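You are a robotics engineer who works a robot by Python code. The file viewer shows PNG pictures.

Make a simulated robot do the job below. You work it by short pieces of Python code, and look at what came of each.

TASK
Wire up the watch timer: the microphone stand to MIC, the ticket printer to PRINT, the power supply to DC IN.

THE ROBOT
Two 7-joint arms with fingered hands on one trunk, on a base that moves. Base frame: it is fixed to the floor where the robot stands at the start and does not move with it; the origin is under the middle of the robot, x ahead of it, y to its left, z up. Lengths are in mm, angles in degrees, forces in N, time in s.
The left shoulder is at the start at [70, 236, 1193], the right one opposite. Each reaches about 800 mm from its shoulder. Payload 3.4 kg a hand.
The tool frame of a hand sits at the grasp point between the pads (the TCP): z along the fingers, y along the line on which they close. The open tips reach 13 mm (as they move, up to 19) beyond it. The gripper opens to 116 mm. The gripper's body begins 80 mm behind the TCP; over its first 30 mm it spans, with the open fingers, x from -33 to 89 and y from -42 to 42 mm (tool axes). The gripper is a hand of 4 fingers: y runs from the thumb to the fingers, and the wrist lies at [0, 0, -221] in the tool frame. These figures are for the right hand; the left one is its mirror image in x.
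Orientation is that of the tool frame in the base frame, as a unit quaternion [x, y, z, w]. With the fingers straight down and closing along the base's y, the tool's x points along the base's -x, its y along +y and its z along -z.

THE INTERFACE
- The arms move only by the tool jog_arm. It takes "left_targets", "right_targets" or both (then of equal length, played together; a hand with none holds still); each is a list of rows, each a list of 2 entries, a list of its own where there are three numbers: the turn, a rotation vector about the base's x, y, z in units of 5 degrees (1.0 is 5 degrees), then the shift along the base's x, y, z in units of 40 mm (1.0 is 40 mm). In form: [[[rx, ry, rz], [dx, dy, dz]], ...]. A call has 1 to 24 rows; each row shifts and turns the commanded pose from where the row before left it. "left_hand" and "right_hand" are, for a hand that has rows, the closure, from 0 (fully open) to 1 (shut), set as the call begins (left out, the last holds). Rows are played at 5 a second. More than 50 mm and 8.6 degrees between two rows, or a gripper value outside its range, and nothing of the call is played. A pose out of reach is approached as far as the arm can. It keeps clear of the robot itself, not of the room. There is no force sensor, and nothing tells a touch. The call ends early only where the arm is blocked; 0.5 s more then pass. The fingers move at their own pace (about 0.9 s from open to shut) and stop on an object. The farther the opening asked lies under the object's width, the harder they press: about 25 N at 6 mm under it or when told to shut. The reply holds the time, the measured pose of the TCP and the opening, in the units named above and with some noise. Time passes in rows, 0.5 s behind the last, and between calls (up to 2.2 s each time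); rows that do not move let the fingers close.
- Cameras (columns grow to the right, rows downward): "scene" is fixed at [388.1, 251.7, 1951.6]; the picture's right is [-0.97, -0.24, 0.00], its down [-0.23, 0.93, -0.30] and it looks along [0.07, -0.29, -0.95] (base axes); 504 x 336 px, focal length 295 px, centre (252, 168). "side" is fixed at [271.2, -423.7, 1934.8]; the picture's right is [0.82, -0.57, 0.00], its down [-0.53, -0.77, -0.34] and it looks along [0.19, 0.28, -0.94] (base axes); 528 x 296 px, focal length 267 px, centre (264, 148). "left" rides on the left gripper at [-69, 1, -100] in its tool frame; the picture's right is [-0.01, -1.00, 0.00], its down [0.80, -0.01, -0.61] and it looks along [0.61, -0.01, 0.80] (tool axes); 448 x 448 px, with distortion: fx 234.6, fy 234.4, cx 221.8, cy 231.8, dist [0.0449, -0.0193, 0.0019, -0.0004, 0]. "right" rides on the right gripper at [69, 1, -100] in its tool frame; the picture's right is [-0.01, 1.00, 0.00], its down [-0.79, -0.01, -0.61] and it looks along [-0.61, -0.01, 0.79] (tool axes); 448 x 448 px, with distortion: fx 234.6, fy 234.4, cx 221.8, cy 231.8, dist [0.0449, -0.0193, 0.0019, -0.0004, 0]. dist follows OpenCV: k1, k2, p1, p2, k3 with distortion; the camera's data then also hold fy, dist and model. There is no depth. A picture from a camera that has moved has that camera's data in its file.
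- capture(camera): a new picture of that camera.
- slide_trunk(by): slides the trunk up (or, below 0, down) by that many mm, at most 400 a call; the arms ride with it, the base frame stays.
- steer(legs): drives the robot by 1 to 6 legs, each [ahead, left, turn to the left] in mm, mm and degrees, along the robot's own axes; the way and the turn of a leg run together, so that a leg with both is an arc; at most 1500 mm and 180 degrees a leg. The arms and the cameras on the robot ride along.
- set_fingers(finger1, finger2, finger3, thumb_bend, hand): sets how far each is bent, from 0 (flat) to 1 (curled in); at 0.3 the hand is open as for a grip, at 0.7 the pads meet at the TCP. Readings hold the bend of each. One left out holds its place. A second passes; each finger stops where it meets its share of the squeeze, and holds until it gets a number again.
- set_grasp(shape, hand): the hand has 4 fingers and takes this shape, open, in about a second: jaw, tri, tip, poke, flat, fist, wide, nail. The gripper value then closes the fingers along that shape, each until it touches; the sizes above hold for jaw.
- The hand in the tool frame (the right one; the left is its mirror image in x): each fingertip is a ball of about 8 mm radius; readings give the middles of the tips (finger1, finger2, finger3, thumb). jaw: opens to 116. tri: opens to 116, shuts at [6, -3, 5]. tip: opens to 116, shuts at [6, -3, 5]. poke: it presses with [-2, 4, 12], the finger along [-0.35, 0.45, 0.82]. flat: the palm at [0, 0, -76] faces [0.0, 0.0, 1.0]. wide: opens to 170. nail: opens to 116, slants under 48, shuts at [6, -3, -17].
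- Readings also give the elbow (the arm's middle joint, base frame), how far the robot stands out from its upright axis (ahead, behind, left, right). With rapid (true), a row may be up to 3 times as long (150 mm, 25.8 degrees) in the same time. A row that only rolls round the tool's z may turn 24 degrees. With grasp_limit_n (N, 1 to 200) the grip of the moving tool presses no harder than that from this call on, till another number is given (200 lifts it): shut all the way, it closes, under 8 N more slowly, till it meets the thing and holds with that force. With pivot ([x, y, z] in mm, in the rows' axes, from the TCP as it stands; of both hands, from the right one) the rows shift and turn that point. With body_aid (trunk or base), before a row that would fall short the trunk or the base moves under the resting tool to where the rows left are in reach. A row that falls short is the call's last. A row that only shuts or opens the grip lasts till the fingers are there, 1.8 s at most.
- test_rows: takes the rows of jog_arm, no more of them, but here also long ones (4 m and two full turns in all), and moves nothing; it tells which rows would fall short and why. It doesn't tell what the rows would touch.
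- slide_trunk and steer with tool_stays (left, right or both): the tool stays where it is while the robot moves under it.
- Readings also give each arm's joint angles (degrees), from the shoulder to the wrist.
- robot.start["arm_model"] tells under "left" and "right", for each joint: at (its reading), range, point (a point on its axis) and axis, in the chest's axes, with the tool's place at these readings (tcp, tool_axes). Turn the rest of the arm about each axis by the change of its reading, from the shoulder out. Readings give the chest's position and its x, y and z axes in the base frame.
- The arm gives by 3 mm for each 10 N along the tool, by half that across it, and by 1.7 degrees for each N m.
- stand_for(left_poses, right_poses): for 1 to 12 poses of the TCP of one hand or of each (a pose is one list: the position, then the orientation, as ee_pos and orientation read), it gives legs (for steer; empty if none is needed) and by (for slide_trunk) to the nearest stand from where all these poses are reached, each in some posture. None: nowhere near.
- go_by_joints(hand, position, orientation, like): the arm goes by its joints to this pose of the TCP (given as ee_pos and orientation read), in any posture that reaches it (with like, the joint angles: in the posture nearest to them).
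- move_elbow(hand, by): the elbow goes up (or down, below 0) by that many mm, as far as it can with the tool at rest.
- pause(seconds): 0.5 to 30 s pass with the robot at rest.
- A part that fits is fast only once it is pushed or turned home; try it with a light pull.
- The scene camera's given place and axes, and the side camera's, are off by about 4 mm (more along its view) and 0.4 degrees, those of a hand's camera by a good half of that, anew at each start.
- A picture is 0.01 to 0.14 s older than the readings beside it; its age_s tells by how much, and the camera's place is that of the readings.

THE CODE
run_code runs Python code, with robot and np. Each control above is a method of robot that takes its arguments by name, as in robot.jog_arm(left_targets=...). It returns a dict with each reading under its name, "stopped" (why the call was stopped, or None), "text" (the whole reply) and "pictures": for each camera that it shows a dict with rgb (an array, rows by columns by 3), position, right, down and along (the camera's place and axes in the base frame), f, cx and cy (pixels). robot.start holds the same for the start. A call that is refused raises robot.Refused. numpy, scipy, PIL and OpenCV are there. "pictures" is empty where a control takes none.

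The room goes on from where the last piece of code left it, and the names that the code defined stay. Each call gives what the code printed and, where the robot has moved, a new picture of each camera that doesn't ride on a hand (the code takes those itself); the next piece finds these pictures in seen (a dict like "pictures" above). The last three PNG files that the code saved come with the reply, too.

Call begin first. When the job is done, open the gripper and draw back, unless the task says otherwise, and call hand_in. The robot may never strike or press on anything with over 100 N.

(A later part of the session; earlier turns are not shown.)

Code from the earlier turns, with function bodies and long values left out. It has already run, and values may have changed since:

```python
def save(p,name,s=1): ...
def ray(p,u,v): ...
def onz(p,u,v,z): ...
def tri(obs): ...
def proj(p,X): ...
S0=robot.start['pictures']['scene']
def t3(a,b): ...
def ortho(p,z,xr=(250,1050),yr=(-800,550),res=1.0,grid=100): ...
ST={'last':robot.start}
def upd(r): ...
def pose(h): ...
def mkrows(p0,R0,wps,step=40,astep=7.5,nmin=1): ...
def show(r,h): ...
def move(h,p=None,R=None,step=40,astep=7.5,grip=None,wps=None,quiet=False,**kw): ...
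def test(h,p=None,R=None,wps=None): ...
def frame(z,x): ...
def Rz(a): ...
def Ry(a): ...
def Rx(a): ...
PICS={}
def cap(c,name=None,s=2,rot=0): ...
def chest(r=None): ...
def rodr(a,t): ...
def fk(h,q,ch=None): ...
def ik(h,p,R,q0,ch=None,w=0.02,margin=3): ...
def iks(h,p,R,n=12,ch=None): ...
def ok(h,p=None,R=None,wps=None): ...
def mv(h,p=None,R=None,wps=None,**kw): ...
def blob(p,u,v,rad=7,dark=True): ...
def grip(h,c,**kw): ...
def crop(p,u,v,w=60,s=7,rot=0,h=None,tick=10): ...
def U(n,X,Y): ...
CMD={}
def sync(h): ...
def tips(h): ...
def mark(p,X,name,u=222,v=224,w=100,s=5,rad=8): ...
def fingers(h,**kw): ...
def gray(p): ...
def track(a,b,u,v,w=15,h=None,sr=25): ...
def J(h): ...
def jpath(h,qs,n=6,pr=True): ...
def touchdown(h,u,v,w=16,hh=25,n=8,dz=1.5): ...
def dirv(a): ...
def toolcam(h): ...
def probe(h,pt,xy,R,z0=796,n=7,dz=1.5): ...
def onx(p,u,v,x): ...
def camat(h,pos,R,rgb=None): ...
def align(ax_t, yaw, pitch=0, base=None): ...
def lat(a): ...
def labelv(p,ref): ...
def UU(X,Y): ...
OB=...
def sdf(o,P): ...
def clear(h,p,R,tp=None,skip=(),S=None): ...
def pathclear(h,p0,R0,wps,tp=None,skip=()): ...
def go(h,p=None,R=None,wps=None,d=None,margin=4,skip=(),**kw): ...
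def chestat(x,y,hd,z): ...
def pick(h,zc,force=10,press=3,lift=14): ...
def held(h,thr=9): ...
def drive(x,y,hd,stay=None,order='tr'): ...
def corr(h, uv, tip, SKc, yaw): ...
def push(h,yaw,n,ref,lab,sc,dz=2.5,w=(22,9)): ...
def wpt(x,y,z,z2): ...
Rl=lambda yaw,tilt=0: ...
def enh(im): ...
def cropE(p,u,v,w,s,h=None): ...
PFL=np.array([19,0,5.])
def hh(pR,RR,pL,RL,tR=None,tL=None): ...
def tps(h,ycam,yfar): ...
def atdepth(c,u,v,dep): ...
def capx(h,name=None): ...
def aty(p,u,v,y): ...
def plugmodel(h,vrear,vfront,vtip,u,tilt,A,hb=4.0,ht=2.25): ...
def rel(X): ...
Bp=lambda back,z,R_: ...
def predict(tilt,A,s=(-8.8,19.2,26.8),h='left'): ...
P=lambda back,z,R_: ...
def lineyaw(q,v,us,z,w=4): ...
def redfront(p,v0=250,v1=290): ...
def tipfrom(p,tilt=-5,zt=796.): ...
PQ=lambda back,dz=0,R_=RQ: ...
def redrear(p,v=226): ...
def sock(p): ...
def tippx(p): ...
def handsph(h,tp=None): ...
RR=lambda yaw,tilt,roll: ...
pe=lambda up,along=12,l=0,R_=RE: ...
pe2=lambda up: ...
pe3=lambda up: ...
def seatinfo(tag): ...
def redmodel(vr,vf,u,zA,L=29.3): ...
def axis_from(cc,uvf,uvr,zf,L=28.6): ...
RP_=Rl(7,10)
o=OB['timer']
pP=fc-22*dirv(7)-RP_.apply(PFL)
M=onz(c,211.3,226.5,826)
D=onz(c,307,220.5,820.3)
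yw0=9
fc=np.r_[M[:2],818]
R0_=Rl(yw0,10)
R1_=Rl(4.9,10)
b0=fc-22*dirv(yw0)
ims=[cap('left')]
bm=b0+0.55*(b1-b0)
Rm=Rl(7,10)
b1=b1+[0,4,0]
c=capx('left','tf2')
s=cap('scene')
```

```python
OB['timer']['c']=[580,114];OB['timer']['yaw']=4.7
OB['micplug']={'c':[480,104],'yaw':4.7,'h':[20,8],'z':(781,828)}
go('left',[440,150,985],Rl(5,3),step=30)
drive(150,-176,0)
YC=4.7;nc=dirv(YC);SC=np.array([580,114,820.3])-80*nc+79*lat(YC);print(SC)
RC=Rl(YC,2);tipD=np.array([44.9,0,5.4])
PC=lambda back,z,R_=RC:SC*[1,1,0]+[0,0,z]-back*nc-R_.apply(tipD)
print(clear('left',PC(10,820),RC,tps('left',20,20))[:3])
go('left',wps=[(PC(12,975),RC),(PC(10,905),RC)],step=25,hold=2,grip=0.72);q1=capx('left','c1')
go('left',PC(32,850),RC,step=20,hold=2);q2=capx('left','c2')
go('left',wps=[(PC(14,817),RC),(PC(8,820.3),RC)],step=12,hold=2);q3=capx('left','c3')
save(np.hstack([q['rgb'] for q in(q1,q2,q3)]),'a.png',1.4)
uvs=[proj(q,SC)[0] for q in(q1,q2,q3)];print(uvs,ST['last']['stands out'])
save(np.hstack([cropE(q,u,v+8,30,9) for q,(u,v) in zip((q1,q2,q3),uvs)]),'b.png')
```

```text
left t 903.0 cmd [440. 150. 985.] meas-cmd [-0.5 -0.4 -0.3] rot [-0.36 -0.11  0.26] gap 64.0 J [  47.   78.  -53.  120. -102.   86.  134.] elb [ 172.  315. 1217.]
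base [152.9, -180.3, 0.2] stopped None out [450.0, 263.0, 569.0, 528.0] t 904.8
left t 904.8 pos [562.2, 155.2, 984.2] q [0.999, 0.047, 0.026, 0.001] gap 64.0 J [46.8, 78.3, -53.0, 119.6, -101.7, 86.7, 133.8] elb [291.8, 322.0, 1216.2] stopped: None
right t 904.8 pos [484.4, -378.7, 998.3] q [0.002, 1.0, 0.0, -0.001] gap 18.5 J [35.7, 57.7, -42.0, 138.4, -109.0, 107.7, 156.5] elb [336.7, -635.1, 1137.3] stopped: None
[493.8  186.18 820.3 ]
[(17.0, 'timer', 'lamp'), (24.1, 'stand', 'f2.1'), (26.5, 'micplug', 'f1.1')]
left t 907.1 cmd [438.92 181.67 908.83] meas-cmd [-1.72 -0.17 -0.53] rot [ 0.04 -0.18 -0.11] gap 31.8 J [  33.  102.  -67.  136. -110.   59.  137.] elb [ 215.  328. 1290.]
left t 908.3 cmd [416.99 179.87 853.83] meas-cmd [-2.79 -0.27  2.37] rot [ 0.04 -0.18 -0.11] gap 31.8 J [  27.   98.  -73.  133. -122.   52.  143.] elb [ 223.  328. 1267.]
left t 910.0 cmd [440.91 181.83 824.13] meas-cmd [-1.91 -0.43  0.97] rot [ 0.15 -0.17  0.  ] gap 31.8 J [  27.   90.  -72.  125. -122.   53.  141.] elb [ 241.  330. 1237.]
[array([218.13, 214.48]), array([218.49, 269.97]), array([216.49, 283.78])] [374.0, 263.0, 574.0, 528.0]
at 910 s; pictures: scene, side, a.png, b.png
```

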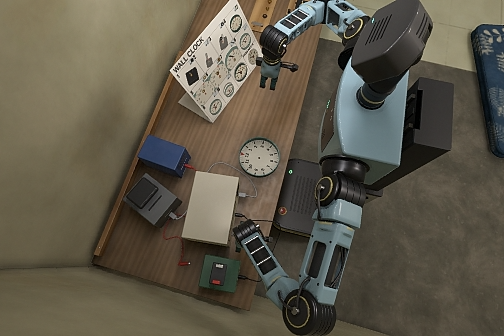

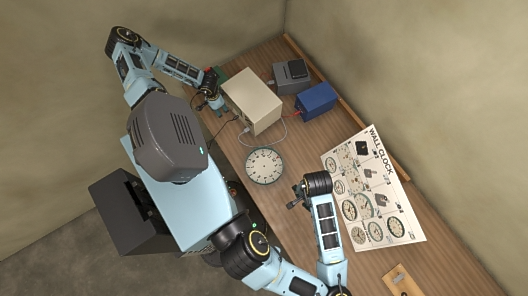

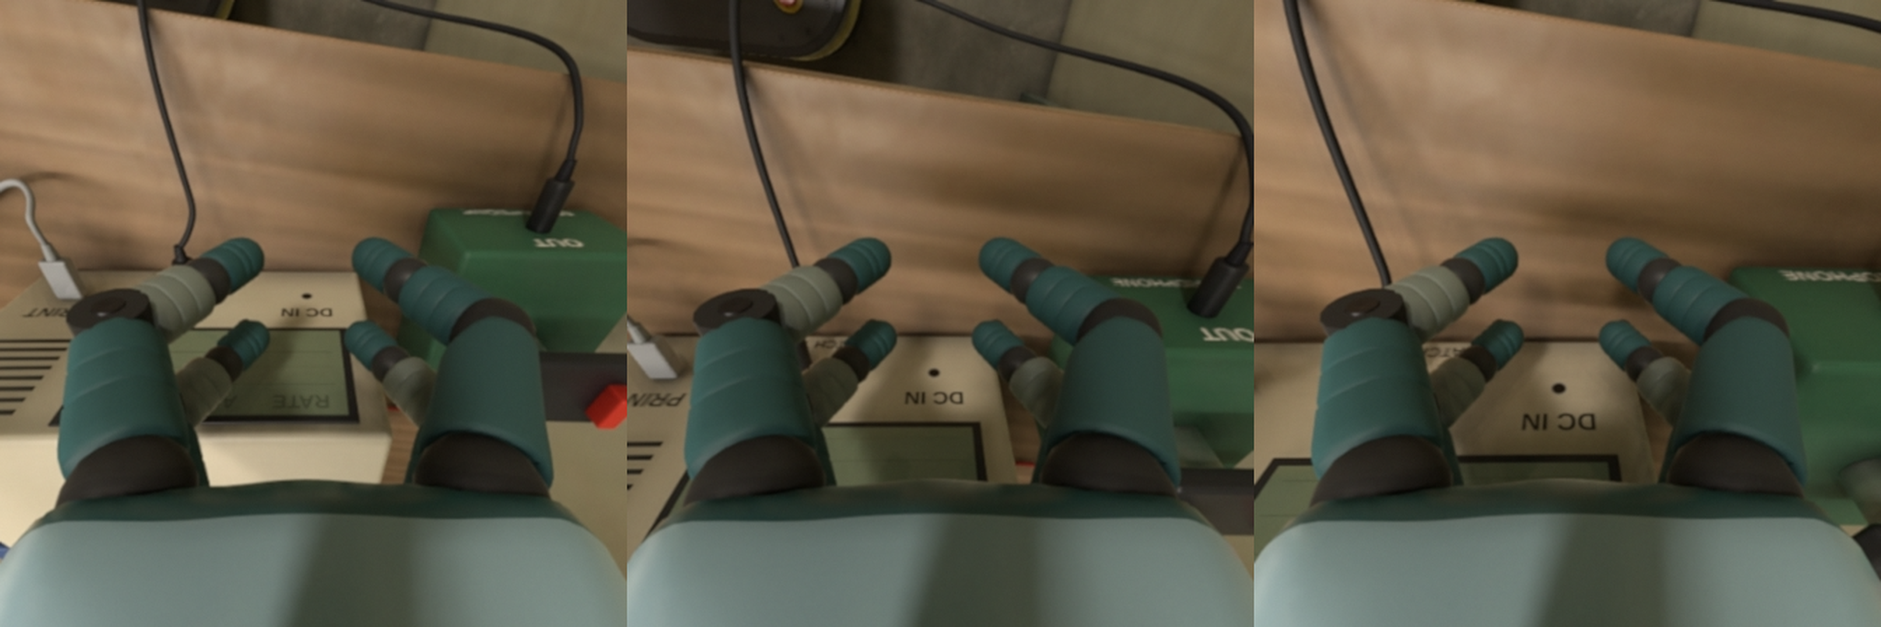

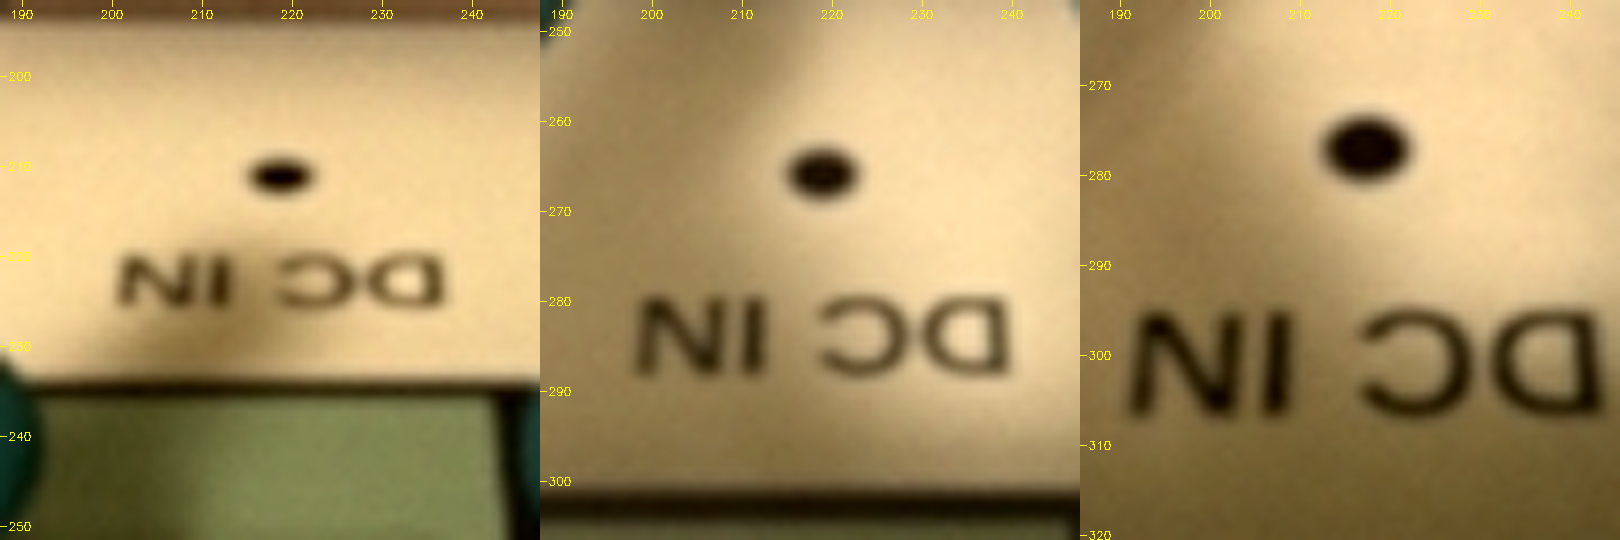

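```python
uv=[(218.8,211.1),(218.9,265.9),(217.3,277.2)]
Xm,e=tri([(q,*u) for q,u in zip((q1,q2,q3),uv)]);print('meas',Xm,e,[onz(q,*u,820.3) for q,u in zip((q1,q2,q3),uv)])
qc=[camat('left',*q['cmd'],rgb=q['rgb']) for q in(q1,q2,q3)]
print('cmd',tri([(q,*u) for q,u in zip(qc,uv)]),[onz(q,*u,819.3) for q,u in zip(qc,uv)])
print(lineyaw(qc[1],302.5,range(160,245,5),848,3),lineyaw(qc[2],329.5,range(160,250,5),848,4))
EB=np.array([580,114,928.])+119*lat(YC)+35*nc;yB=YC-180
REB=RR(yB,1,22);print(REB.apply([0,0,-221]))
peB=lambda up,l=0:EB+REB.apply([0,-l,-5.5-up])-REB.apply(PFL)
print(peB(0),clear('left',peB(0),REB,tps('left',6,12))[:3])
go('left',wps=[(PC(14,900),RC),([450,200,975],Rl(-10,2)),([540,245,985],Rl(-95,0)),([610,255,985],Rl(yB,0)),(peB(35),REB)],step=30,astep=8.4,hold=2,grip=0.86)
e1=capx('left','eb1');print(ST['last']['stands out'])
go('left',peB(12),REB,step=10,hold=2);e2=capx('left','eb2')
save(np.hstack([e1['rgb'],e2['rgb']]),'a.png',2)
```

```text
meas [493.17 186.61 815.46] [0.15 0.51 0.41] [array([489.75, 186.5 , 820.3 ]), array([488.59, 186.12, 820.3 ]), array([486.7 , 186.21, 820.3 ])]
cmd (array([495.68, 185.14, 815.24]), array([0.24, 1.25, 1.02])) [array([493.16, 184.85, 819.3 ]), array([489.48, 185.16, 819.3 ]), array([492.31, 184.58, 819.3 ])]
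(np.float64(5.003257756531679), array([501.43, 171.71, 848.  ])) (np.float64(5.573476419969124), array([506.52, 176.81, 848.  ]))
[ -2.94  82.81 204.88]
[623.94 240.84 937.43] [(-0.9, 'timer', 'tip0'), (47.7, 'leftwall', 'wristj'), (73.7, 'standtop', 'f1.1')]
left t 917.4 cmd [623.47 253.95 969.87] meas-cmd [-1.87  0.25  1.23] rot [-0.12  0.12 -0.09] gap 17.1 J [ 44.  70. -44.  76. -82.  88. -86.] elb [ 312.  310. 1194.]
[564.0, 263.0, 571.0, 528.0]
left t 918.6 cmd [623.78 245.33 948.55] meas-cmd [-1.28  0.47  1.75] rot [-0.12  0.12 -0.09] gap 17.1 J [ 42.  69. -45.  77. -82.  85. -86.] elb [ 314.  306. 1183.]
at 919 s; pictures: scene, side, a.png
```

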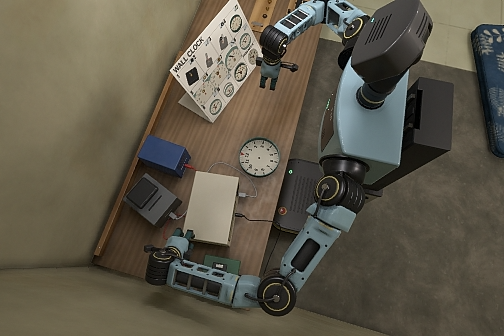

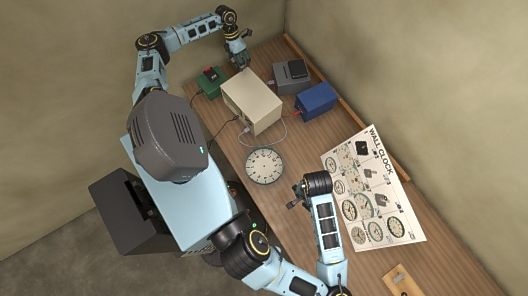

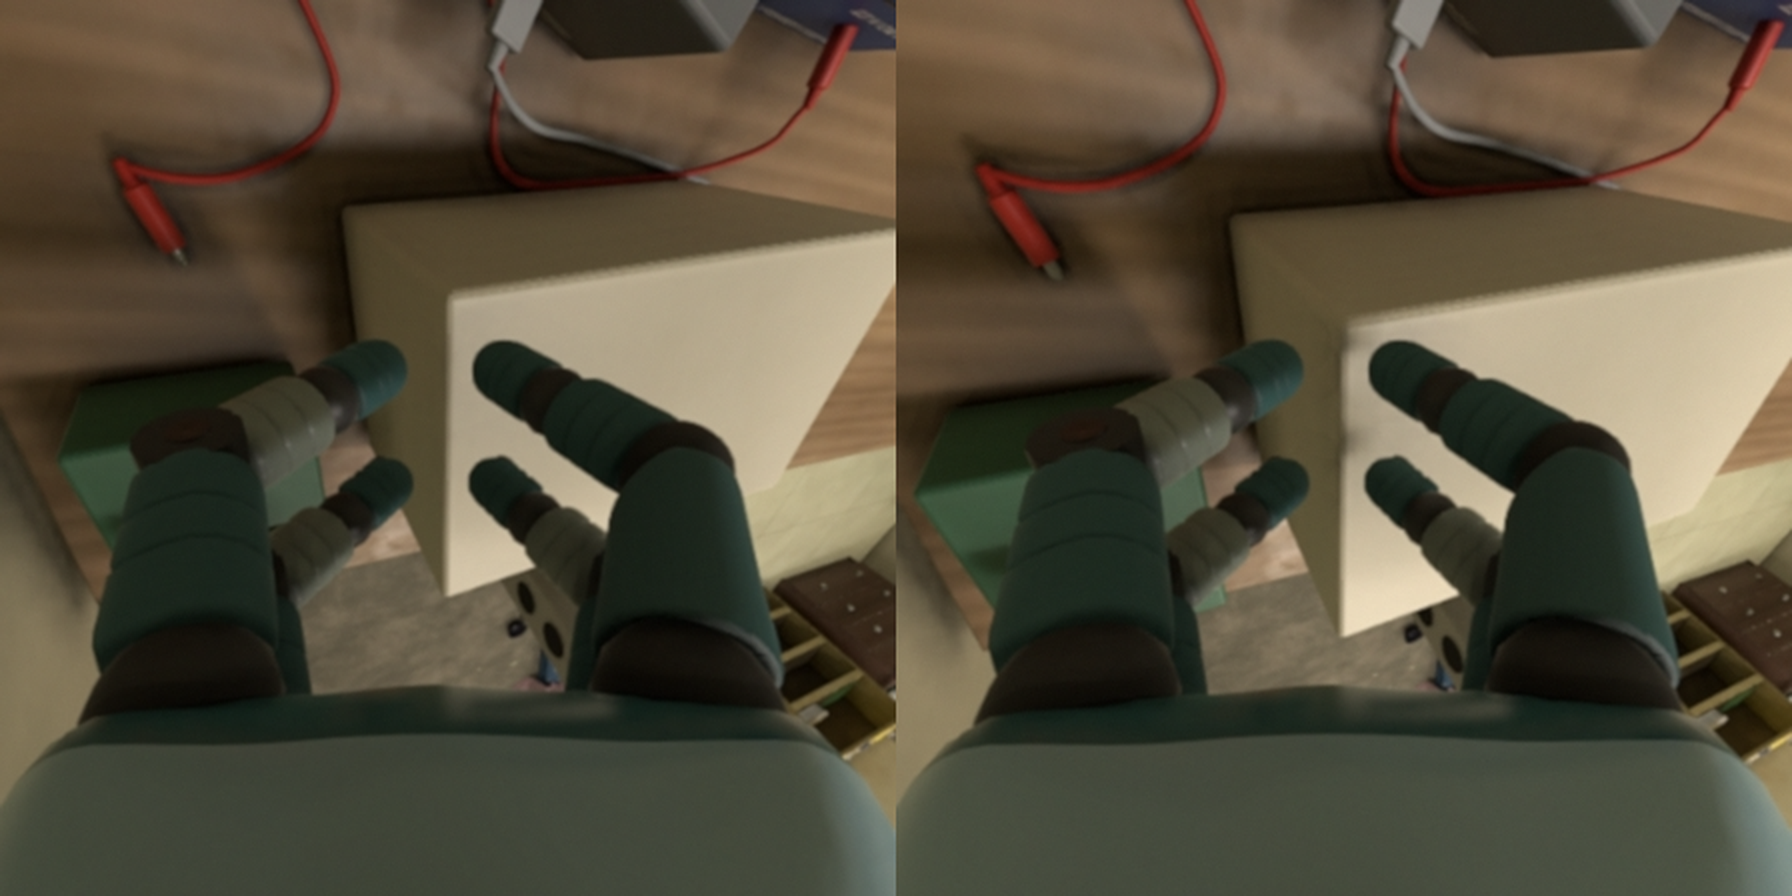

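```python
ec=camat('left',*e2['cmd']);Cn=onz(ec,227,164,928);print(Cn,onz(ec,224.5,317,928))
EB=np.r_[Cn[:2],928]-20*nc
peB=lambda up,l=0:EB+REB.apply([0,-l,-5.5-up])-REB.apply(PFL)
go('left',peB(12),REB,step=10,hold=2,grip=1.0,check=False);ref=capx('left','eb3');ims=[ref]
last=None
for up in(10,8,6,4,2.5,1,-0.5,-2):
    go('left',peB(up),REB,step=3,hold=1,check=False,skip=('timer',),quiet=True);p=cap('left')
    df=REB.inv().apply(pose('left')[0]-CMD['left'][0])[2];tr=track(ref,p,275,292,14,14,sr=20)[0]
    print(up,'defl %.1f'%df,tr)
    if df<-3.8:break
ims.append(p)
go('left',peB(14),REB,step=8,check=False,skip=('timer',))
save(np.hstack([p['rgb'][100:350,120:330] for p in ims]),'a.png',3.5)
```

```text
[647.25 234.64 928.  ] [495.52 221.24 928.  ]
left t 920.0 cmd [645.96 242.86 948.55] meas-cmd [-2.06  1.54  1.85] rot [-0.12  0.26 -0.  ] gap 0.1 J [ 47.  64. -46.  70. -86.  88. -87.] elb [ 336.  293. 1176.]
10 defl -1.3 [-0.31  0.28]
8 defl -1.9 [-0.31  0.29]
6 defl 0.1 [-0.31  0.3 ]
4 defl -1.3 [-0.3   0.29]
2.5 defl -2.0 [-0.29  0.28]
1 defl -3.3 [-0.3   0.32]
-0.5 defl -3.5 [-0.3   0.34]
-2 defl -4.8 [-0.3   0.42]
left t 926.1 cmd [645.93 243.61 950.41] meas-cmd [-3.13 -0.01 -0.01] rot [-0.12  0.12 -0.09] gap 0.1 J [ 47.  64. -46.  70. -86.  88. -87.] elb [ 337.  292. 1177.]
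at 926 s; pictures: scene, side, a.png
```

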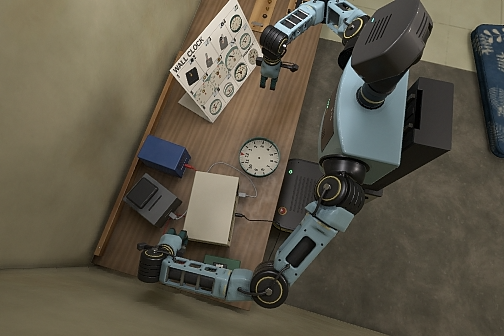

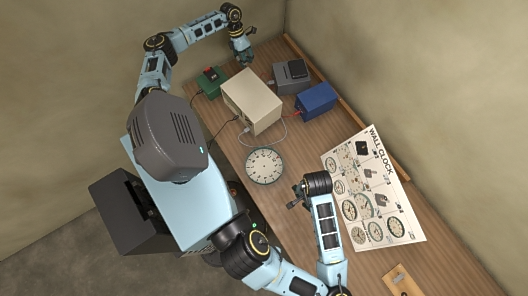

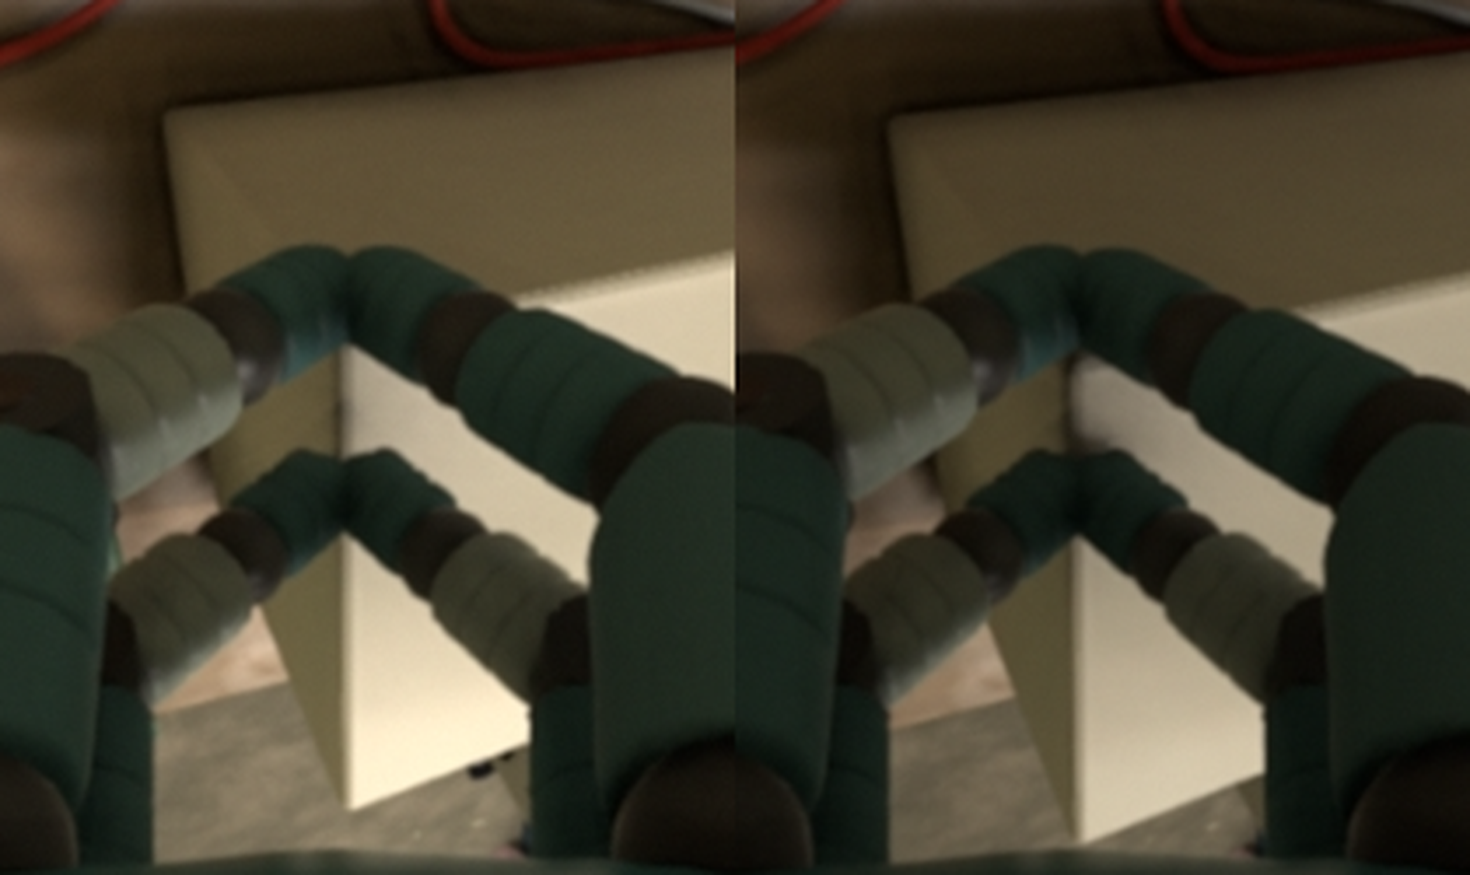

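```python
RT_=Rl(5,9)
Bt=lambda x:np.array([x,184.9,812.])-RT_.apply(PFL)
go('left',wps=[([610,255,985],Rl(yB,0)),([540,245,985],Rl(-95,0)),([450,200,975],Rl(-10,2)),(Bt(470)+[0,0,90],RT_),(Bt(470),RT_),(Bt(476),RT_)],step=30,astep=8.4,hold=2)
def hole(p,u=218,v=262,w=14):
    g=gray(p)[int(v-w):int(v+w),int(u-9):int(u+9)];m=np.clip(0.5*np.median(g)+0.0-g,0,None)
    lab,nn=__import__('scipy.ndimage').ndimage.label(m>0);k=np.argmax([m[lab==i+1].sum() for i in range(nn)])+1;m=m*(lab==k)
    return np.array([(m.sum(0)*np.arange(m.shape[1])).sum()/m.sum()+int(u-9),(m.sum(1)*np.arange(m.shape[0])).sum()/m.sum()+int(v-w)])
ims=[]
for x in np.arange(477.5,492,1.5):
    go('left',Bt(x),RT_,step=3,hold=1,check=False,skip=('timer',),quiet=True);p=capx('left');ims.append(p)
    df=(pose('left')[0]-CMD['left'][0])
    print(x,'defl',df,track(ims[0],p,218,288,28,8,sr=16)[0])
    if df[0]<-4.8:break
go('left',Bt(470),RT_,step=6,check=False,skip=('timer',))
save(np.hstack([cropE(p,220,262,35,9,h=42) for p in(ims[0],ims[-1])]),'b.png')
```

```text
left t 933.5 cmd [456.53 183.2  813.97] meas-cmd [-3.23  0.1  -0.87] rot [-0.02 -0.3  -0.17] gap 0.1 J [  26.   90.  -76.  125. -134.   46.  148.] elb [ 243.  333. 1235.]
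477.5 defl [-1.73  0.   -0.87] [-0.  0.]
479.0 defl [-3.93 -1.   -1.47] [ 0.92 -1.92]
480.5 defl [-2.63 -1.    1.03] [ 1.03 -3.65]
482.0 defl [-3.53  1.2  -0.37] [ 1.03 -3.93]
483.5 defl [-2.33 -1.2  -0.37] [ 0.86 -6.18]
485.0 defl [-3.13 -0.4   0.33] [ 1.58 -7.21]
486.5 defl [-3.23 -0.8   1.33] [ 0.82 -8.53]
488.0 defl [-3.93  1.4  -0.37] [ 0.48 -9.14]
489.5 defl [-3.93 -0.3  -0.67] [ 0.97 -9.92]
491.0 defl [-5.03 -0.4  -0.47] [  1.14 -10.54]
left t 940.7 cmd [450.53 183.2  813.97] meas-cmd [-1.53  0.2   0.33] rot [-0.01 -0.41 -0.29] gap 0.1 J [  26.   90.  -75.  126. -134.   46.  149.] elb [ 239.  331. 1237.]
at 941 s; pictures: scene, side, b.png
```

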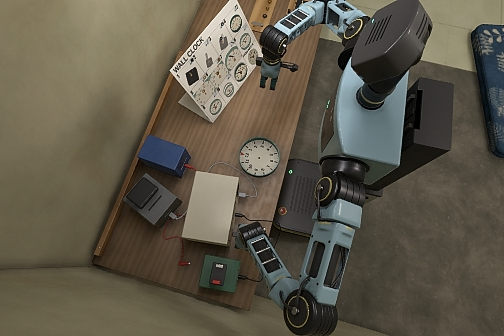

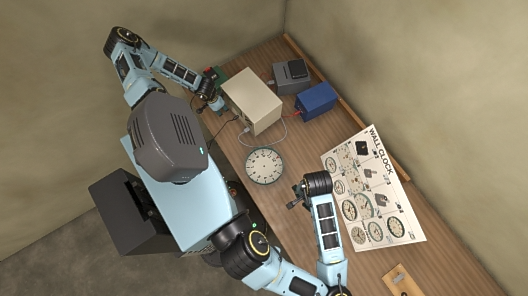

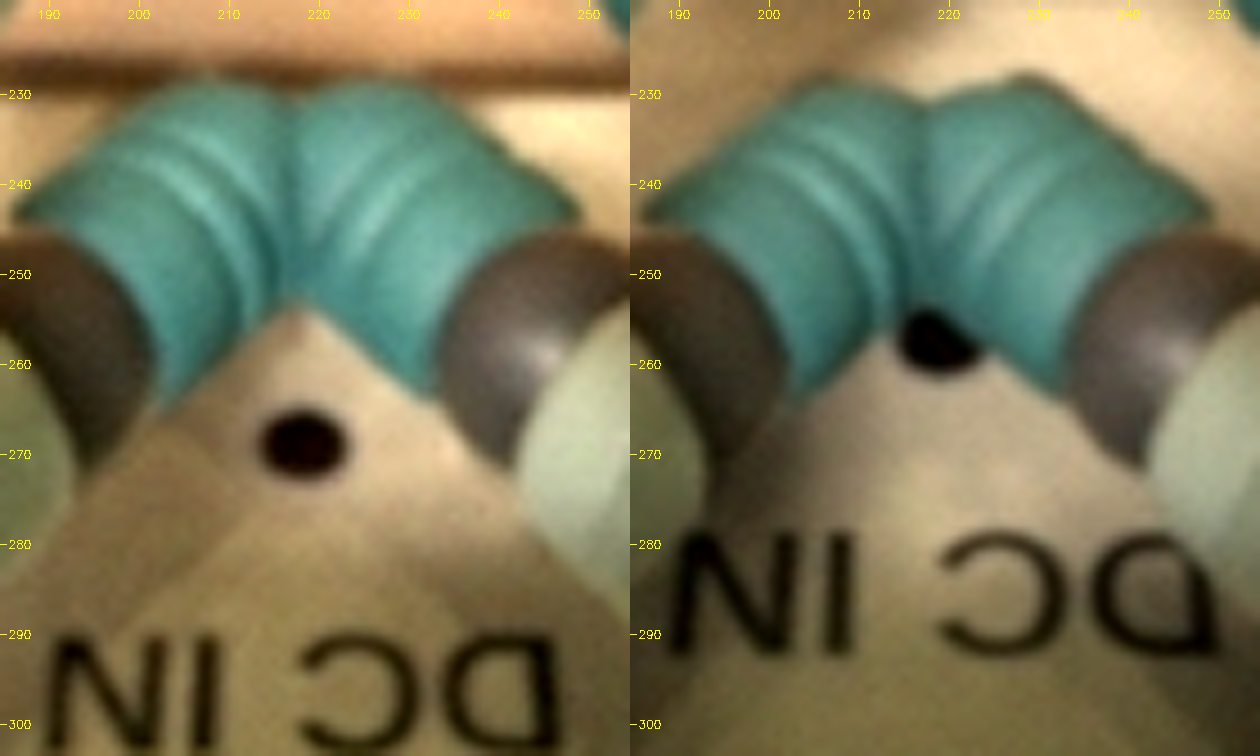

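```python
def onpl(cm,u,v,P0,n_):
    o,d=ray(cm,u,v);return o+d*((P0-o)@n_)/(d@n_)
YC=5.0;nc=dirv(YC)
P0=np.array([495.,185,0])
print([onpl(q,*u,P0,nc) for q,u in zip(qc,uv)],onpl(camat('left',*ims[0]['cmd']),218.2,269,P0,nc))
SCc=np.array([495.,184.8,816.6])
RB_=Rl(-161,-5);gB=np.array([656.5,328.3,789.3])+9.5*dirv(-161);pB=gB-RB_.apply(PFL)+[1.5,0,0];print(pB,clear('left',pB,RB_,tps('left',16,16))[:3])
go('left',wps=[(Bt(470)+[0,0,90],RT_),([450,200,975],Rl(-10,2)),([540,245,985],Rl(-95,0)),([650,310,960],Rl(-161,-3)),(pB+[0,0,40],RB_)],step=30,astep=8.4,grip=0.85,grasp_limit_n=200)
go('left',pB+[0,0,8],RB_,step=12,hold=2)
c=capx('left');save(cropE(c,220,230,50,8,h=55),'a.png');print(redfront(c,245),redrear(c,222))
```

```text
[array([495.  , 184.97, 816.61]), array([494.95, 185.57, 814.31]), array([495.02, 184.76, 817.05])] [494.94 185.66 818.76]
[666.5  331.23 795.94] [(1.3, 'table', 'tip1'), (26.1, 'timer', 'f2.1'), (32.0, 'leftwall', 'f0.1')]
left t 948.0 cmd [666.5  331.23 835.94] meas-cmd [-2.4  -1.53 -1.24] rot [-0.2   0.44 -0.34] gap 18.0 J [  46.   56.  -55.   57. -109.   70.  -76.] elb [ 358.  274. 1144.]
left t 949.2 cmd [666.5  331.23 803.94] meas-cmd [-2.6  -2.03 -0.14] rot [-0.04  0.23 -0.45] gap 18.0 J [  45.   52.  -55.   50. -109.   66.  -78.] elb [ 367.  263. 1130.]
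(np.float64(216.2890402950304), np.float64(256.99990744834906)) 217.21263838870377
at 949 s; pictures: scene, side, a.png
```

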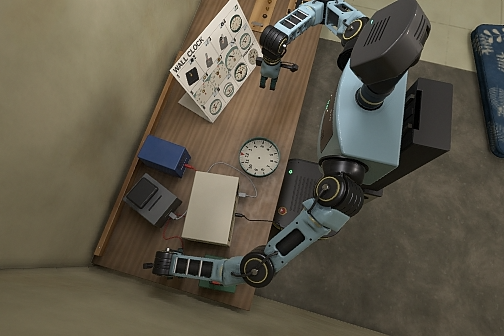

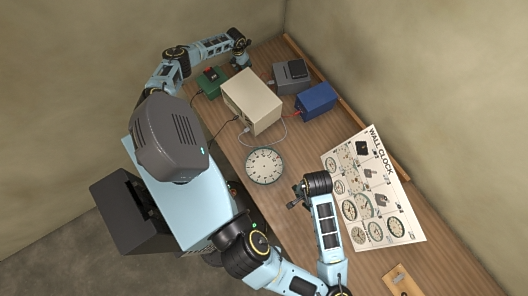

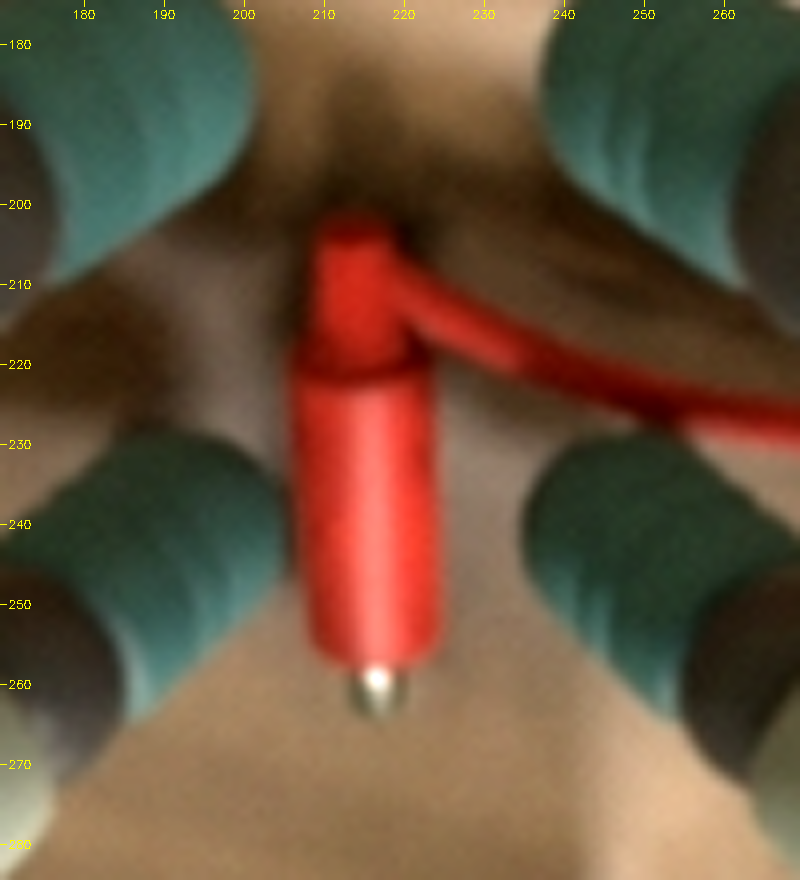

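```python
B=CMD['left'][0]+RB_.apply(PFL)-3.1*lat(-161)+3.5*dirv(-161);RB_=Rl(-159,-5);pB=B-RB_.apply(PFL)
go('left',pB,RB_,step=5,hold=1,check=False)
go('left',np.r_[pB[:2],794.6],RB_,step=5,hold=2,check=False)
p0=cap('left');grip('left',0.885)
grip('left',1.0,grasp_limit_n=3.5);r=upd(robot.pause(seconds=0.5));print(r['left_fingertips'],pose('left')[0])
p1=cap('left');print(tippx(p1))
go('left',d=[0,0,10],step=5,check=False);p2=cap('left');print(tippx(p2),ST['last']['left_fingertips'])
save(np.hstack([cropE(p,222,240,30,9,h=45) for p in (p0,p1,p2)]),'b.png')
```

```text
left t 950.0 cmd [661.96 333.63 803.94] meas-cmd [-2.66 -1.13 -0.04] rot [-0.17  0.43 -0.47] gap 18.0 J [  44.   53.  -55.   51. -109.   66.  -76.] elb [ 363.  258. 1135.]
left t 950.8 cmd [661.96 333.63 794.6 ] meas-cmd [-2.56 -0.03  1.  ] rot [-0.19  0.54 -0.47] gap 18.3 J [  44.   52.  -55.   48. -109.   66.  -78.] elb [ 367.  259. 1127.]
left grip 0.885 gap 14.9 [0.66, 0.65, 0.65, 0.65] [[-18.0, 15.0, 4.0], [19.2, 15.2, 5.5], [18.5, -15.2, 4.5], [-18.7, -15.2, 3.4]]
left grip 1.0 gap 2.4 [0.71, 0.68, 0.68, 0.71] [[-18.5, 5.9, 4.5], [18.9, 11.7, 4.8], [19.5, -10.9, 4.8], [-18.8, -6.0, 3.4]]
[[-18.5, 5.9, 4.5], [18.9, 11.7, 4.8], [19.5, -10.9, 4.8], [-18.8, -6.0, 3.4]] [659.2 333.8 795.7]
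(array([219.25, 267.94]), np.float64(-2.0933138385418975))
left t 954.6 cmd [661.96 333.63 804.6 ] meas-cmd [-2.16 -0.03  1.2 ] rot [-0.17  0.43 -0.47] gap 1.7 J [  44.   53.  -55.   51. -109.   66.  -76.] elb [ 364.  262. 1134.]
(array([219.88, 267.37]), np.float64(0.4472055434221024)) [[-18.5, 5.9, 4.5], [18.4, 11.8, 4.9], [18.4, -12.7, 5.1], [-18.8, -6.0, 3.4]]
at 955 s; pictures: scene, side, b.png
```

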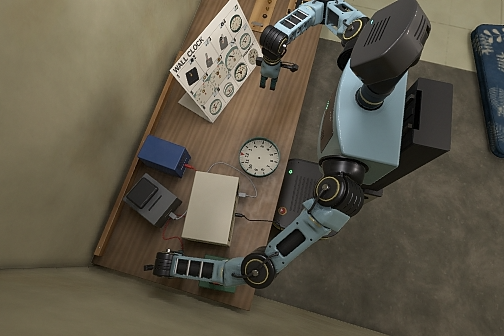

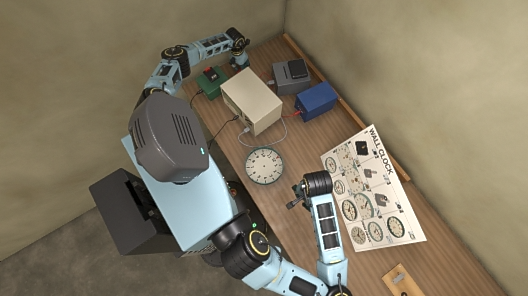

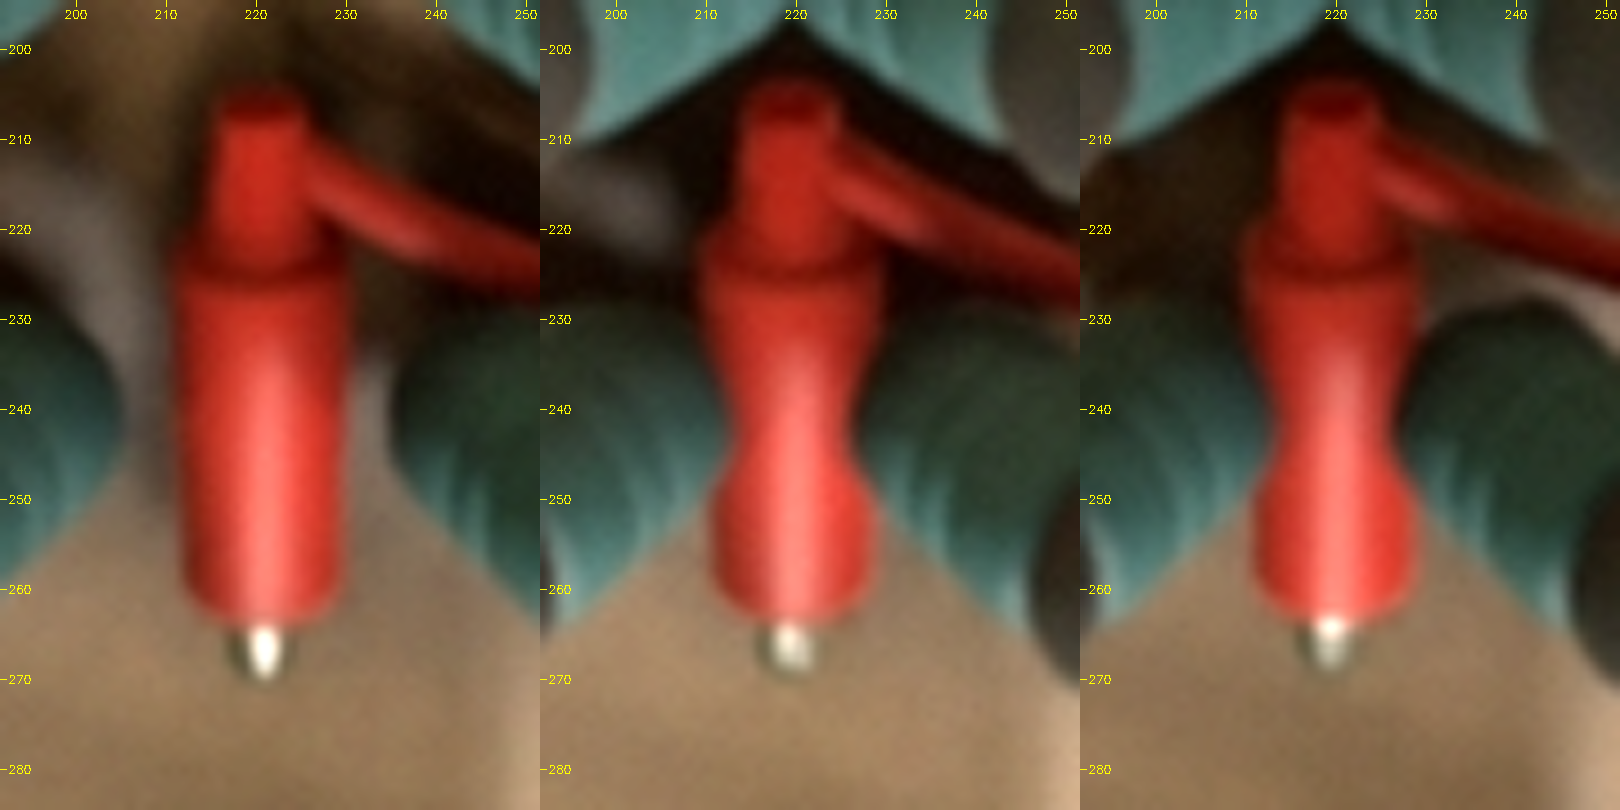

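```python
import inspect
print(CMD)
print(OB)
p=cap('left'); s=cap('scene')
save(p['rgb'],'l.png'); 
```

```text
{'left': (array([661.96, 333.63, 804.6 ]), Rotation.from_matrix(array([[-0.93, -0.36,  0.08],
                            [-0.36,  0.93,  0.03],
                            [-0.09,  0.  , -1.  ]]))), 'right': (array([ 484.4, -378.7,  998.3]), Rotation.from_matrix(array([[-1.,  0., -0.],
                            [ 0.,  1.,  0.],
                            [ 0., -0., -1.]])))}
{'timer': {'c': [580, 114], 'yaw': 4.7, 'h': [80, 120], 'z': (781, 927)}, 'stand': {'c': [492, 326], 'yaw': 4.0, 'h': [61, 54], 'z': (781, 850)}, 'standtop': {'c': [492, 326], 'yaw': 4.0, 'h': [30, 42], 'z': (850, 912)}, 'printer': {'c': [np.float64(814.9813979831001), np.float64(132.46004746387956)], 'yaw': -23, 'h': [78, 64], 'z': (781, 875)}, 'lid': {'c': [np.float64(848.6820194138097), np.float64(119.4370754860429)], 'yaw': -23, 'h': [42, 50], 'z': (875, 898)}, 'psu': {'c': [np.float64(820.9111459796644), np.float64(-47.22767812900665)], 'yaw': -7.1, 'h': [79, 49], 'z': (781, 899.5)}, 'rail': {'c': [955, -100], 'yaw': -1.8, 'h': [18, 520], 'z': (781, 820)}, 'card': {'c': [728, -489], 'yaw': -19, 'h': [112, 214], 'z': (781, 1080)}, 'backwall': {'c': [1068, 0], 'yaw': -1.8, 'h': [100, 2000], 'z': (0, 2500)}, 'leftwall': {'c': [0, 549], 'yaw': -1.8, 'h': [3000, 100], 'z': (0, 2500)}, 'table': {'c': [655, -500], 'yaw': -1.8, 'h': [318, 935], 'z': (750, 780)}, 'dial': {'c': [463, -151], 'r': 88, 'z': (781, 813)}, 'dataplug': {'c': [722, 171], 'yaw': -23, 'h': [24, 9], 'z': (781, 826)}, 'psuplug': {'c': [724, -35.5], 'yaw': -7, 'h': [20, 7], 'z': (781, 827)}, 'micplug': {'c': [480, 104], 'yaw': 4.7, 'h': [20, 8], 'z': (781, 828)}}
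at 955 s; pictures: l.png
```

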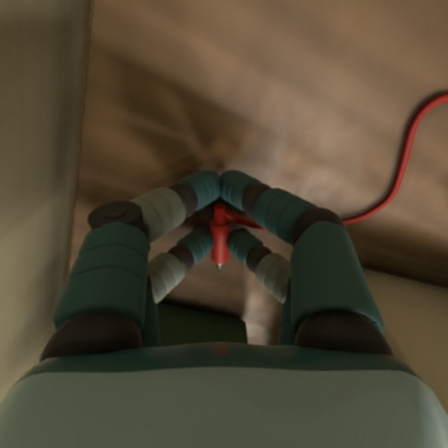

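```python
print(yB,EB,peB(10),REB.as_quat())
print(redfront(p))
save(s,'s.png',2); save(cap('side'),'sd.png',2)
```

```text
-175.3 [627.32 233.   928.  ] [645.99 242.11 946.7 ] [-0.04  0.98 -0.19 -0.  ]
(np.float64(219.73744625510804), np.float64(262.1472817860473))
at 955 s; pictures: s.png, sd.png
```

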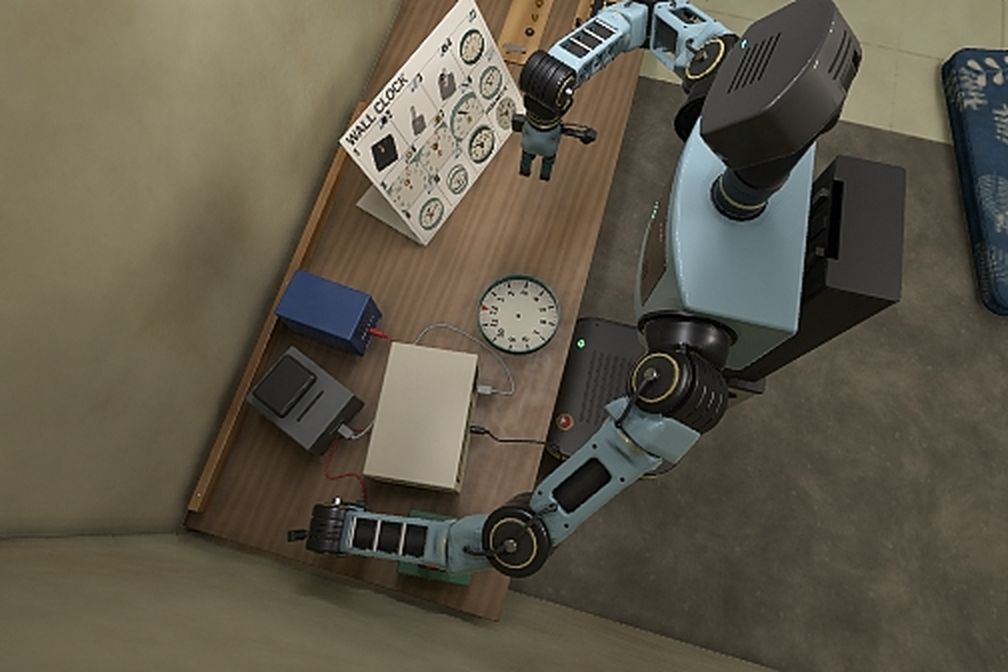

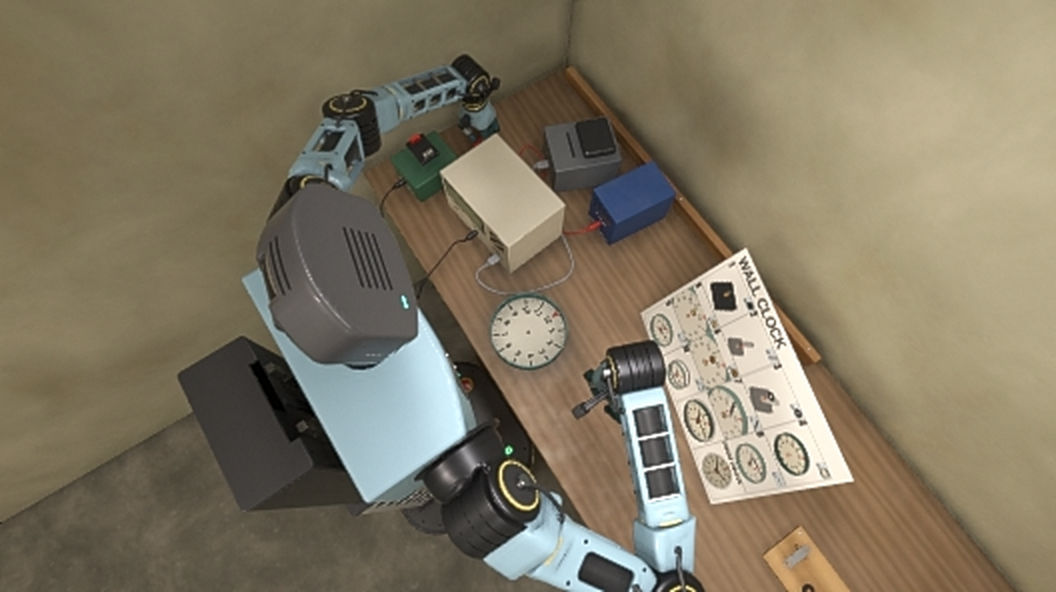

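```python
go('left',p=[662,325,860],step=14,astep=4)
p=capx('left');print(redfront(p))
go('left',wps=[([660,300,930],RR(-167,-2,10)),([652,262,962],REB)],step=16,astep=3.5)
p1=capx('left');print(redfront(p1))
go('left',p=peB(11),R=REB,step=10,skip=('timer',))
p2=capx('left','b11');print(redfront(p2))
save(np.hstack([p['rgb'],p1['rgb'],p2['rgb']]),'a.png')
cropE(p2,220,250,60,7).save('b.png') if hasattr(cropE(p2,220,250,60,7),'save') else save(cropE(p2,220,250,60,7),'b.png')
```

```text
left t 956.2 cmd [662. 325. 860.] meas-cmd [-2.4 -1.   1.6] rot [-0.17  0.43 -0.47] gap 1.7 J [  46.   60.  -54.   64. -108.   73.  -70.] elb [ 346.  281. 1157.]
(np.float64(219.8509881354325), np.float64(262.0888522715769))
left t 958.7 cmd [652. 262. 962.] meas-cmd [-2.8  0.8  0.7] rot [-0.01  0.31 -0.36] gap 1.7 J [ 51.  63. -46.  65. -86.  91. -90.] elb [ 346.  291. 1179.]
(np.float64(219.01726772440333), np.float64(261.9123271366734))
left t 959.9 cmd [645.97 242.49 947.62] meas-cmd [-2.77  0.21  1.08] rot [-0.01  0.31 -0.36] gap 1.7 J [ 47.  65. -46.  71. -85.  88. -87.] elb [ 335.  299. 1174.]
(np.float64(218.83582125425167), np.float64(261.7100970483944))
at 960 s; pictures: scene, side, a.png, b.png
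```

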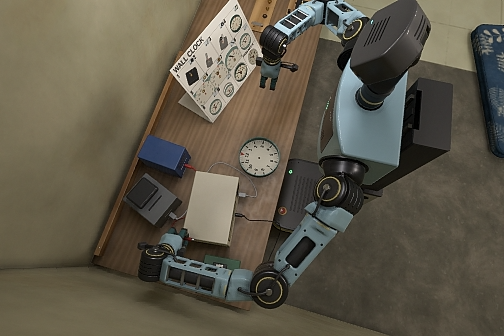

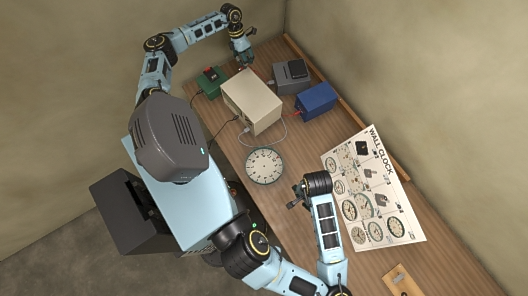

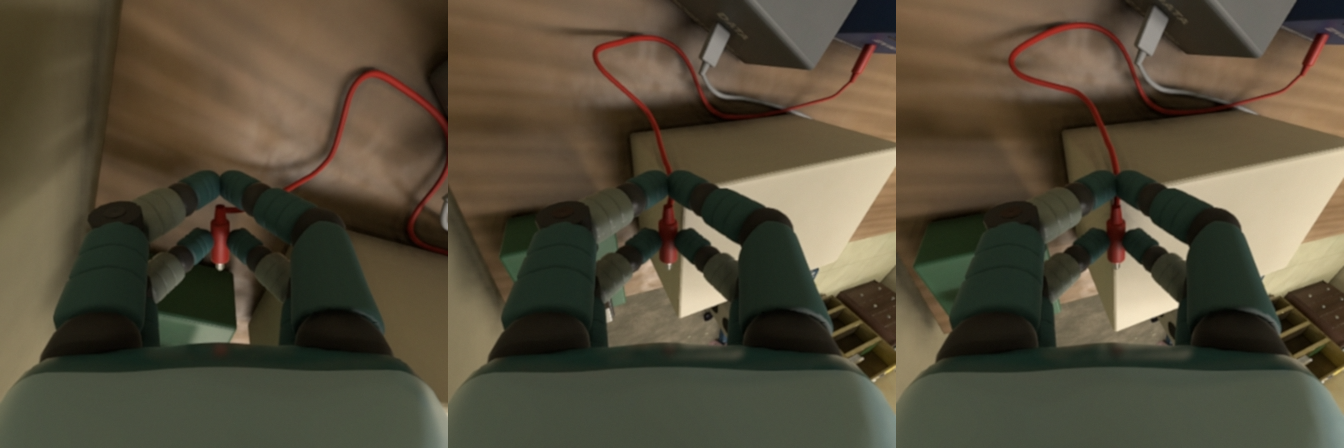

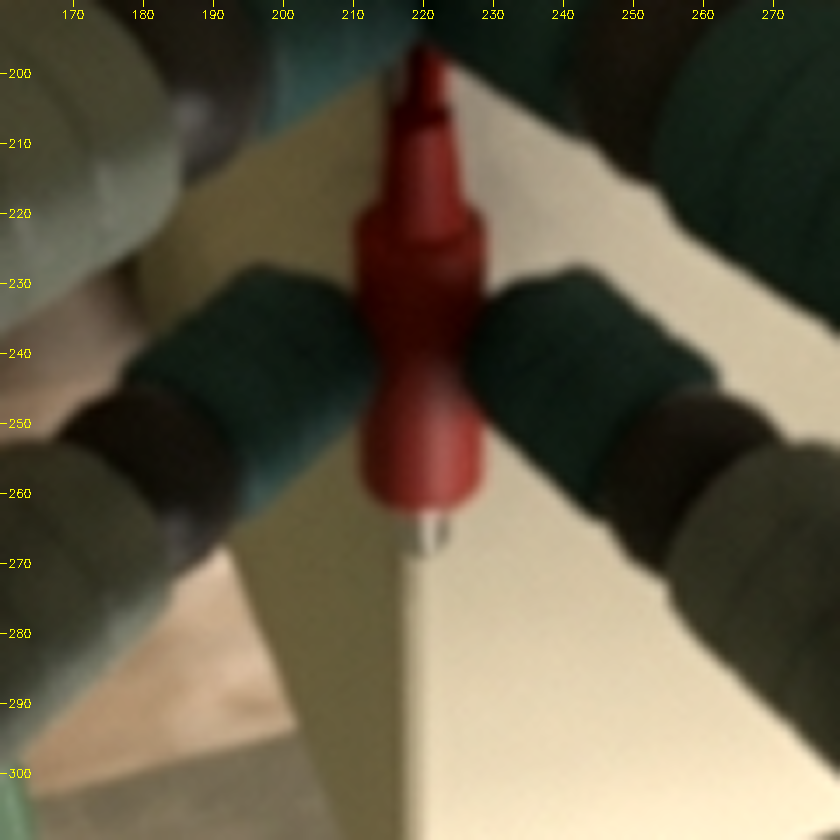

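```python
def bnd(p,v0=275,v1=300):
    g=gray(p)[v0:v1,208:232].mean(0);d=np.diff(g);k=d.argmax();w=np.clip(d[max(0,k-2):k+3],0,None)
    return 208+0.5+(w*np.arange(max(0,k-2),max(0,k-2)+len(w))).sum()/w.sum()
def rearv(p):
    a=p['rgb'].astype(float);m=np.clip((a[...,0]-1.7*a[...,1])/(0.3*a[...,0]+10),0,1)[205:240,205:235].sum(1)
    mx=np.median(m[22:28]);mn=np.median(m[4:9]);th=(mx+mn)/2+0.15*(mx-mn)
    k=np.where(m>th)[0];k=k[k>8][0];return 205+k-1+(th-m[k-1])/(m[k]-m[k-1])
print(bnd(p2),rearv(p2))
ims=[]
for up in (7,5,3.5):
    go('left',p=peB(up,0.4),step=6,skip=('timer',),check=False,quiet=True,hold=1)
    p=capx('left','b%s'%up);print(up,redfront(p),redrear(p),rearv(p),bnd(p),p['meas'][0]-CMD['left'][0])
    ims.append(np.array(cropE(p,220,245,36,6,h=52)))
save(np.hstack(ims),'a.png')
```

```text
217.91753298902805 219.82309840029103
7 (np.float64(218.73278884818384), np.float64(262.2567743466848)) 219.36644241576943 219.86783304534694 216.9246573910791 [-2.46  0.08  1.23]
5 (np.float64(219.3923447965071), np.float64(261.09250018130035)) 219.63455630455636 220.53874648271736 216.91604141057917 [-2.08 -0.37  2.69]
3.5 (np.float64(219.66083771553244), np.float64(261.2218444327395)) 219.8565379207697 221.05674675910825 216.83455201408788 [-3.3  -0.01  2.58]
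at 962 s; pictures: scene, side, a.png
```

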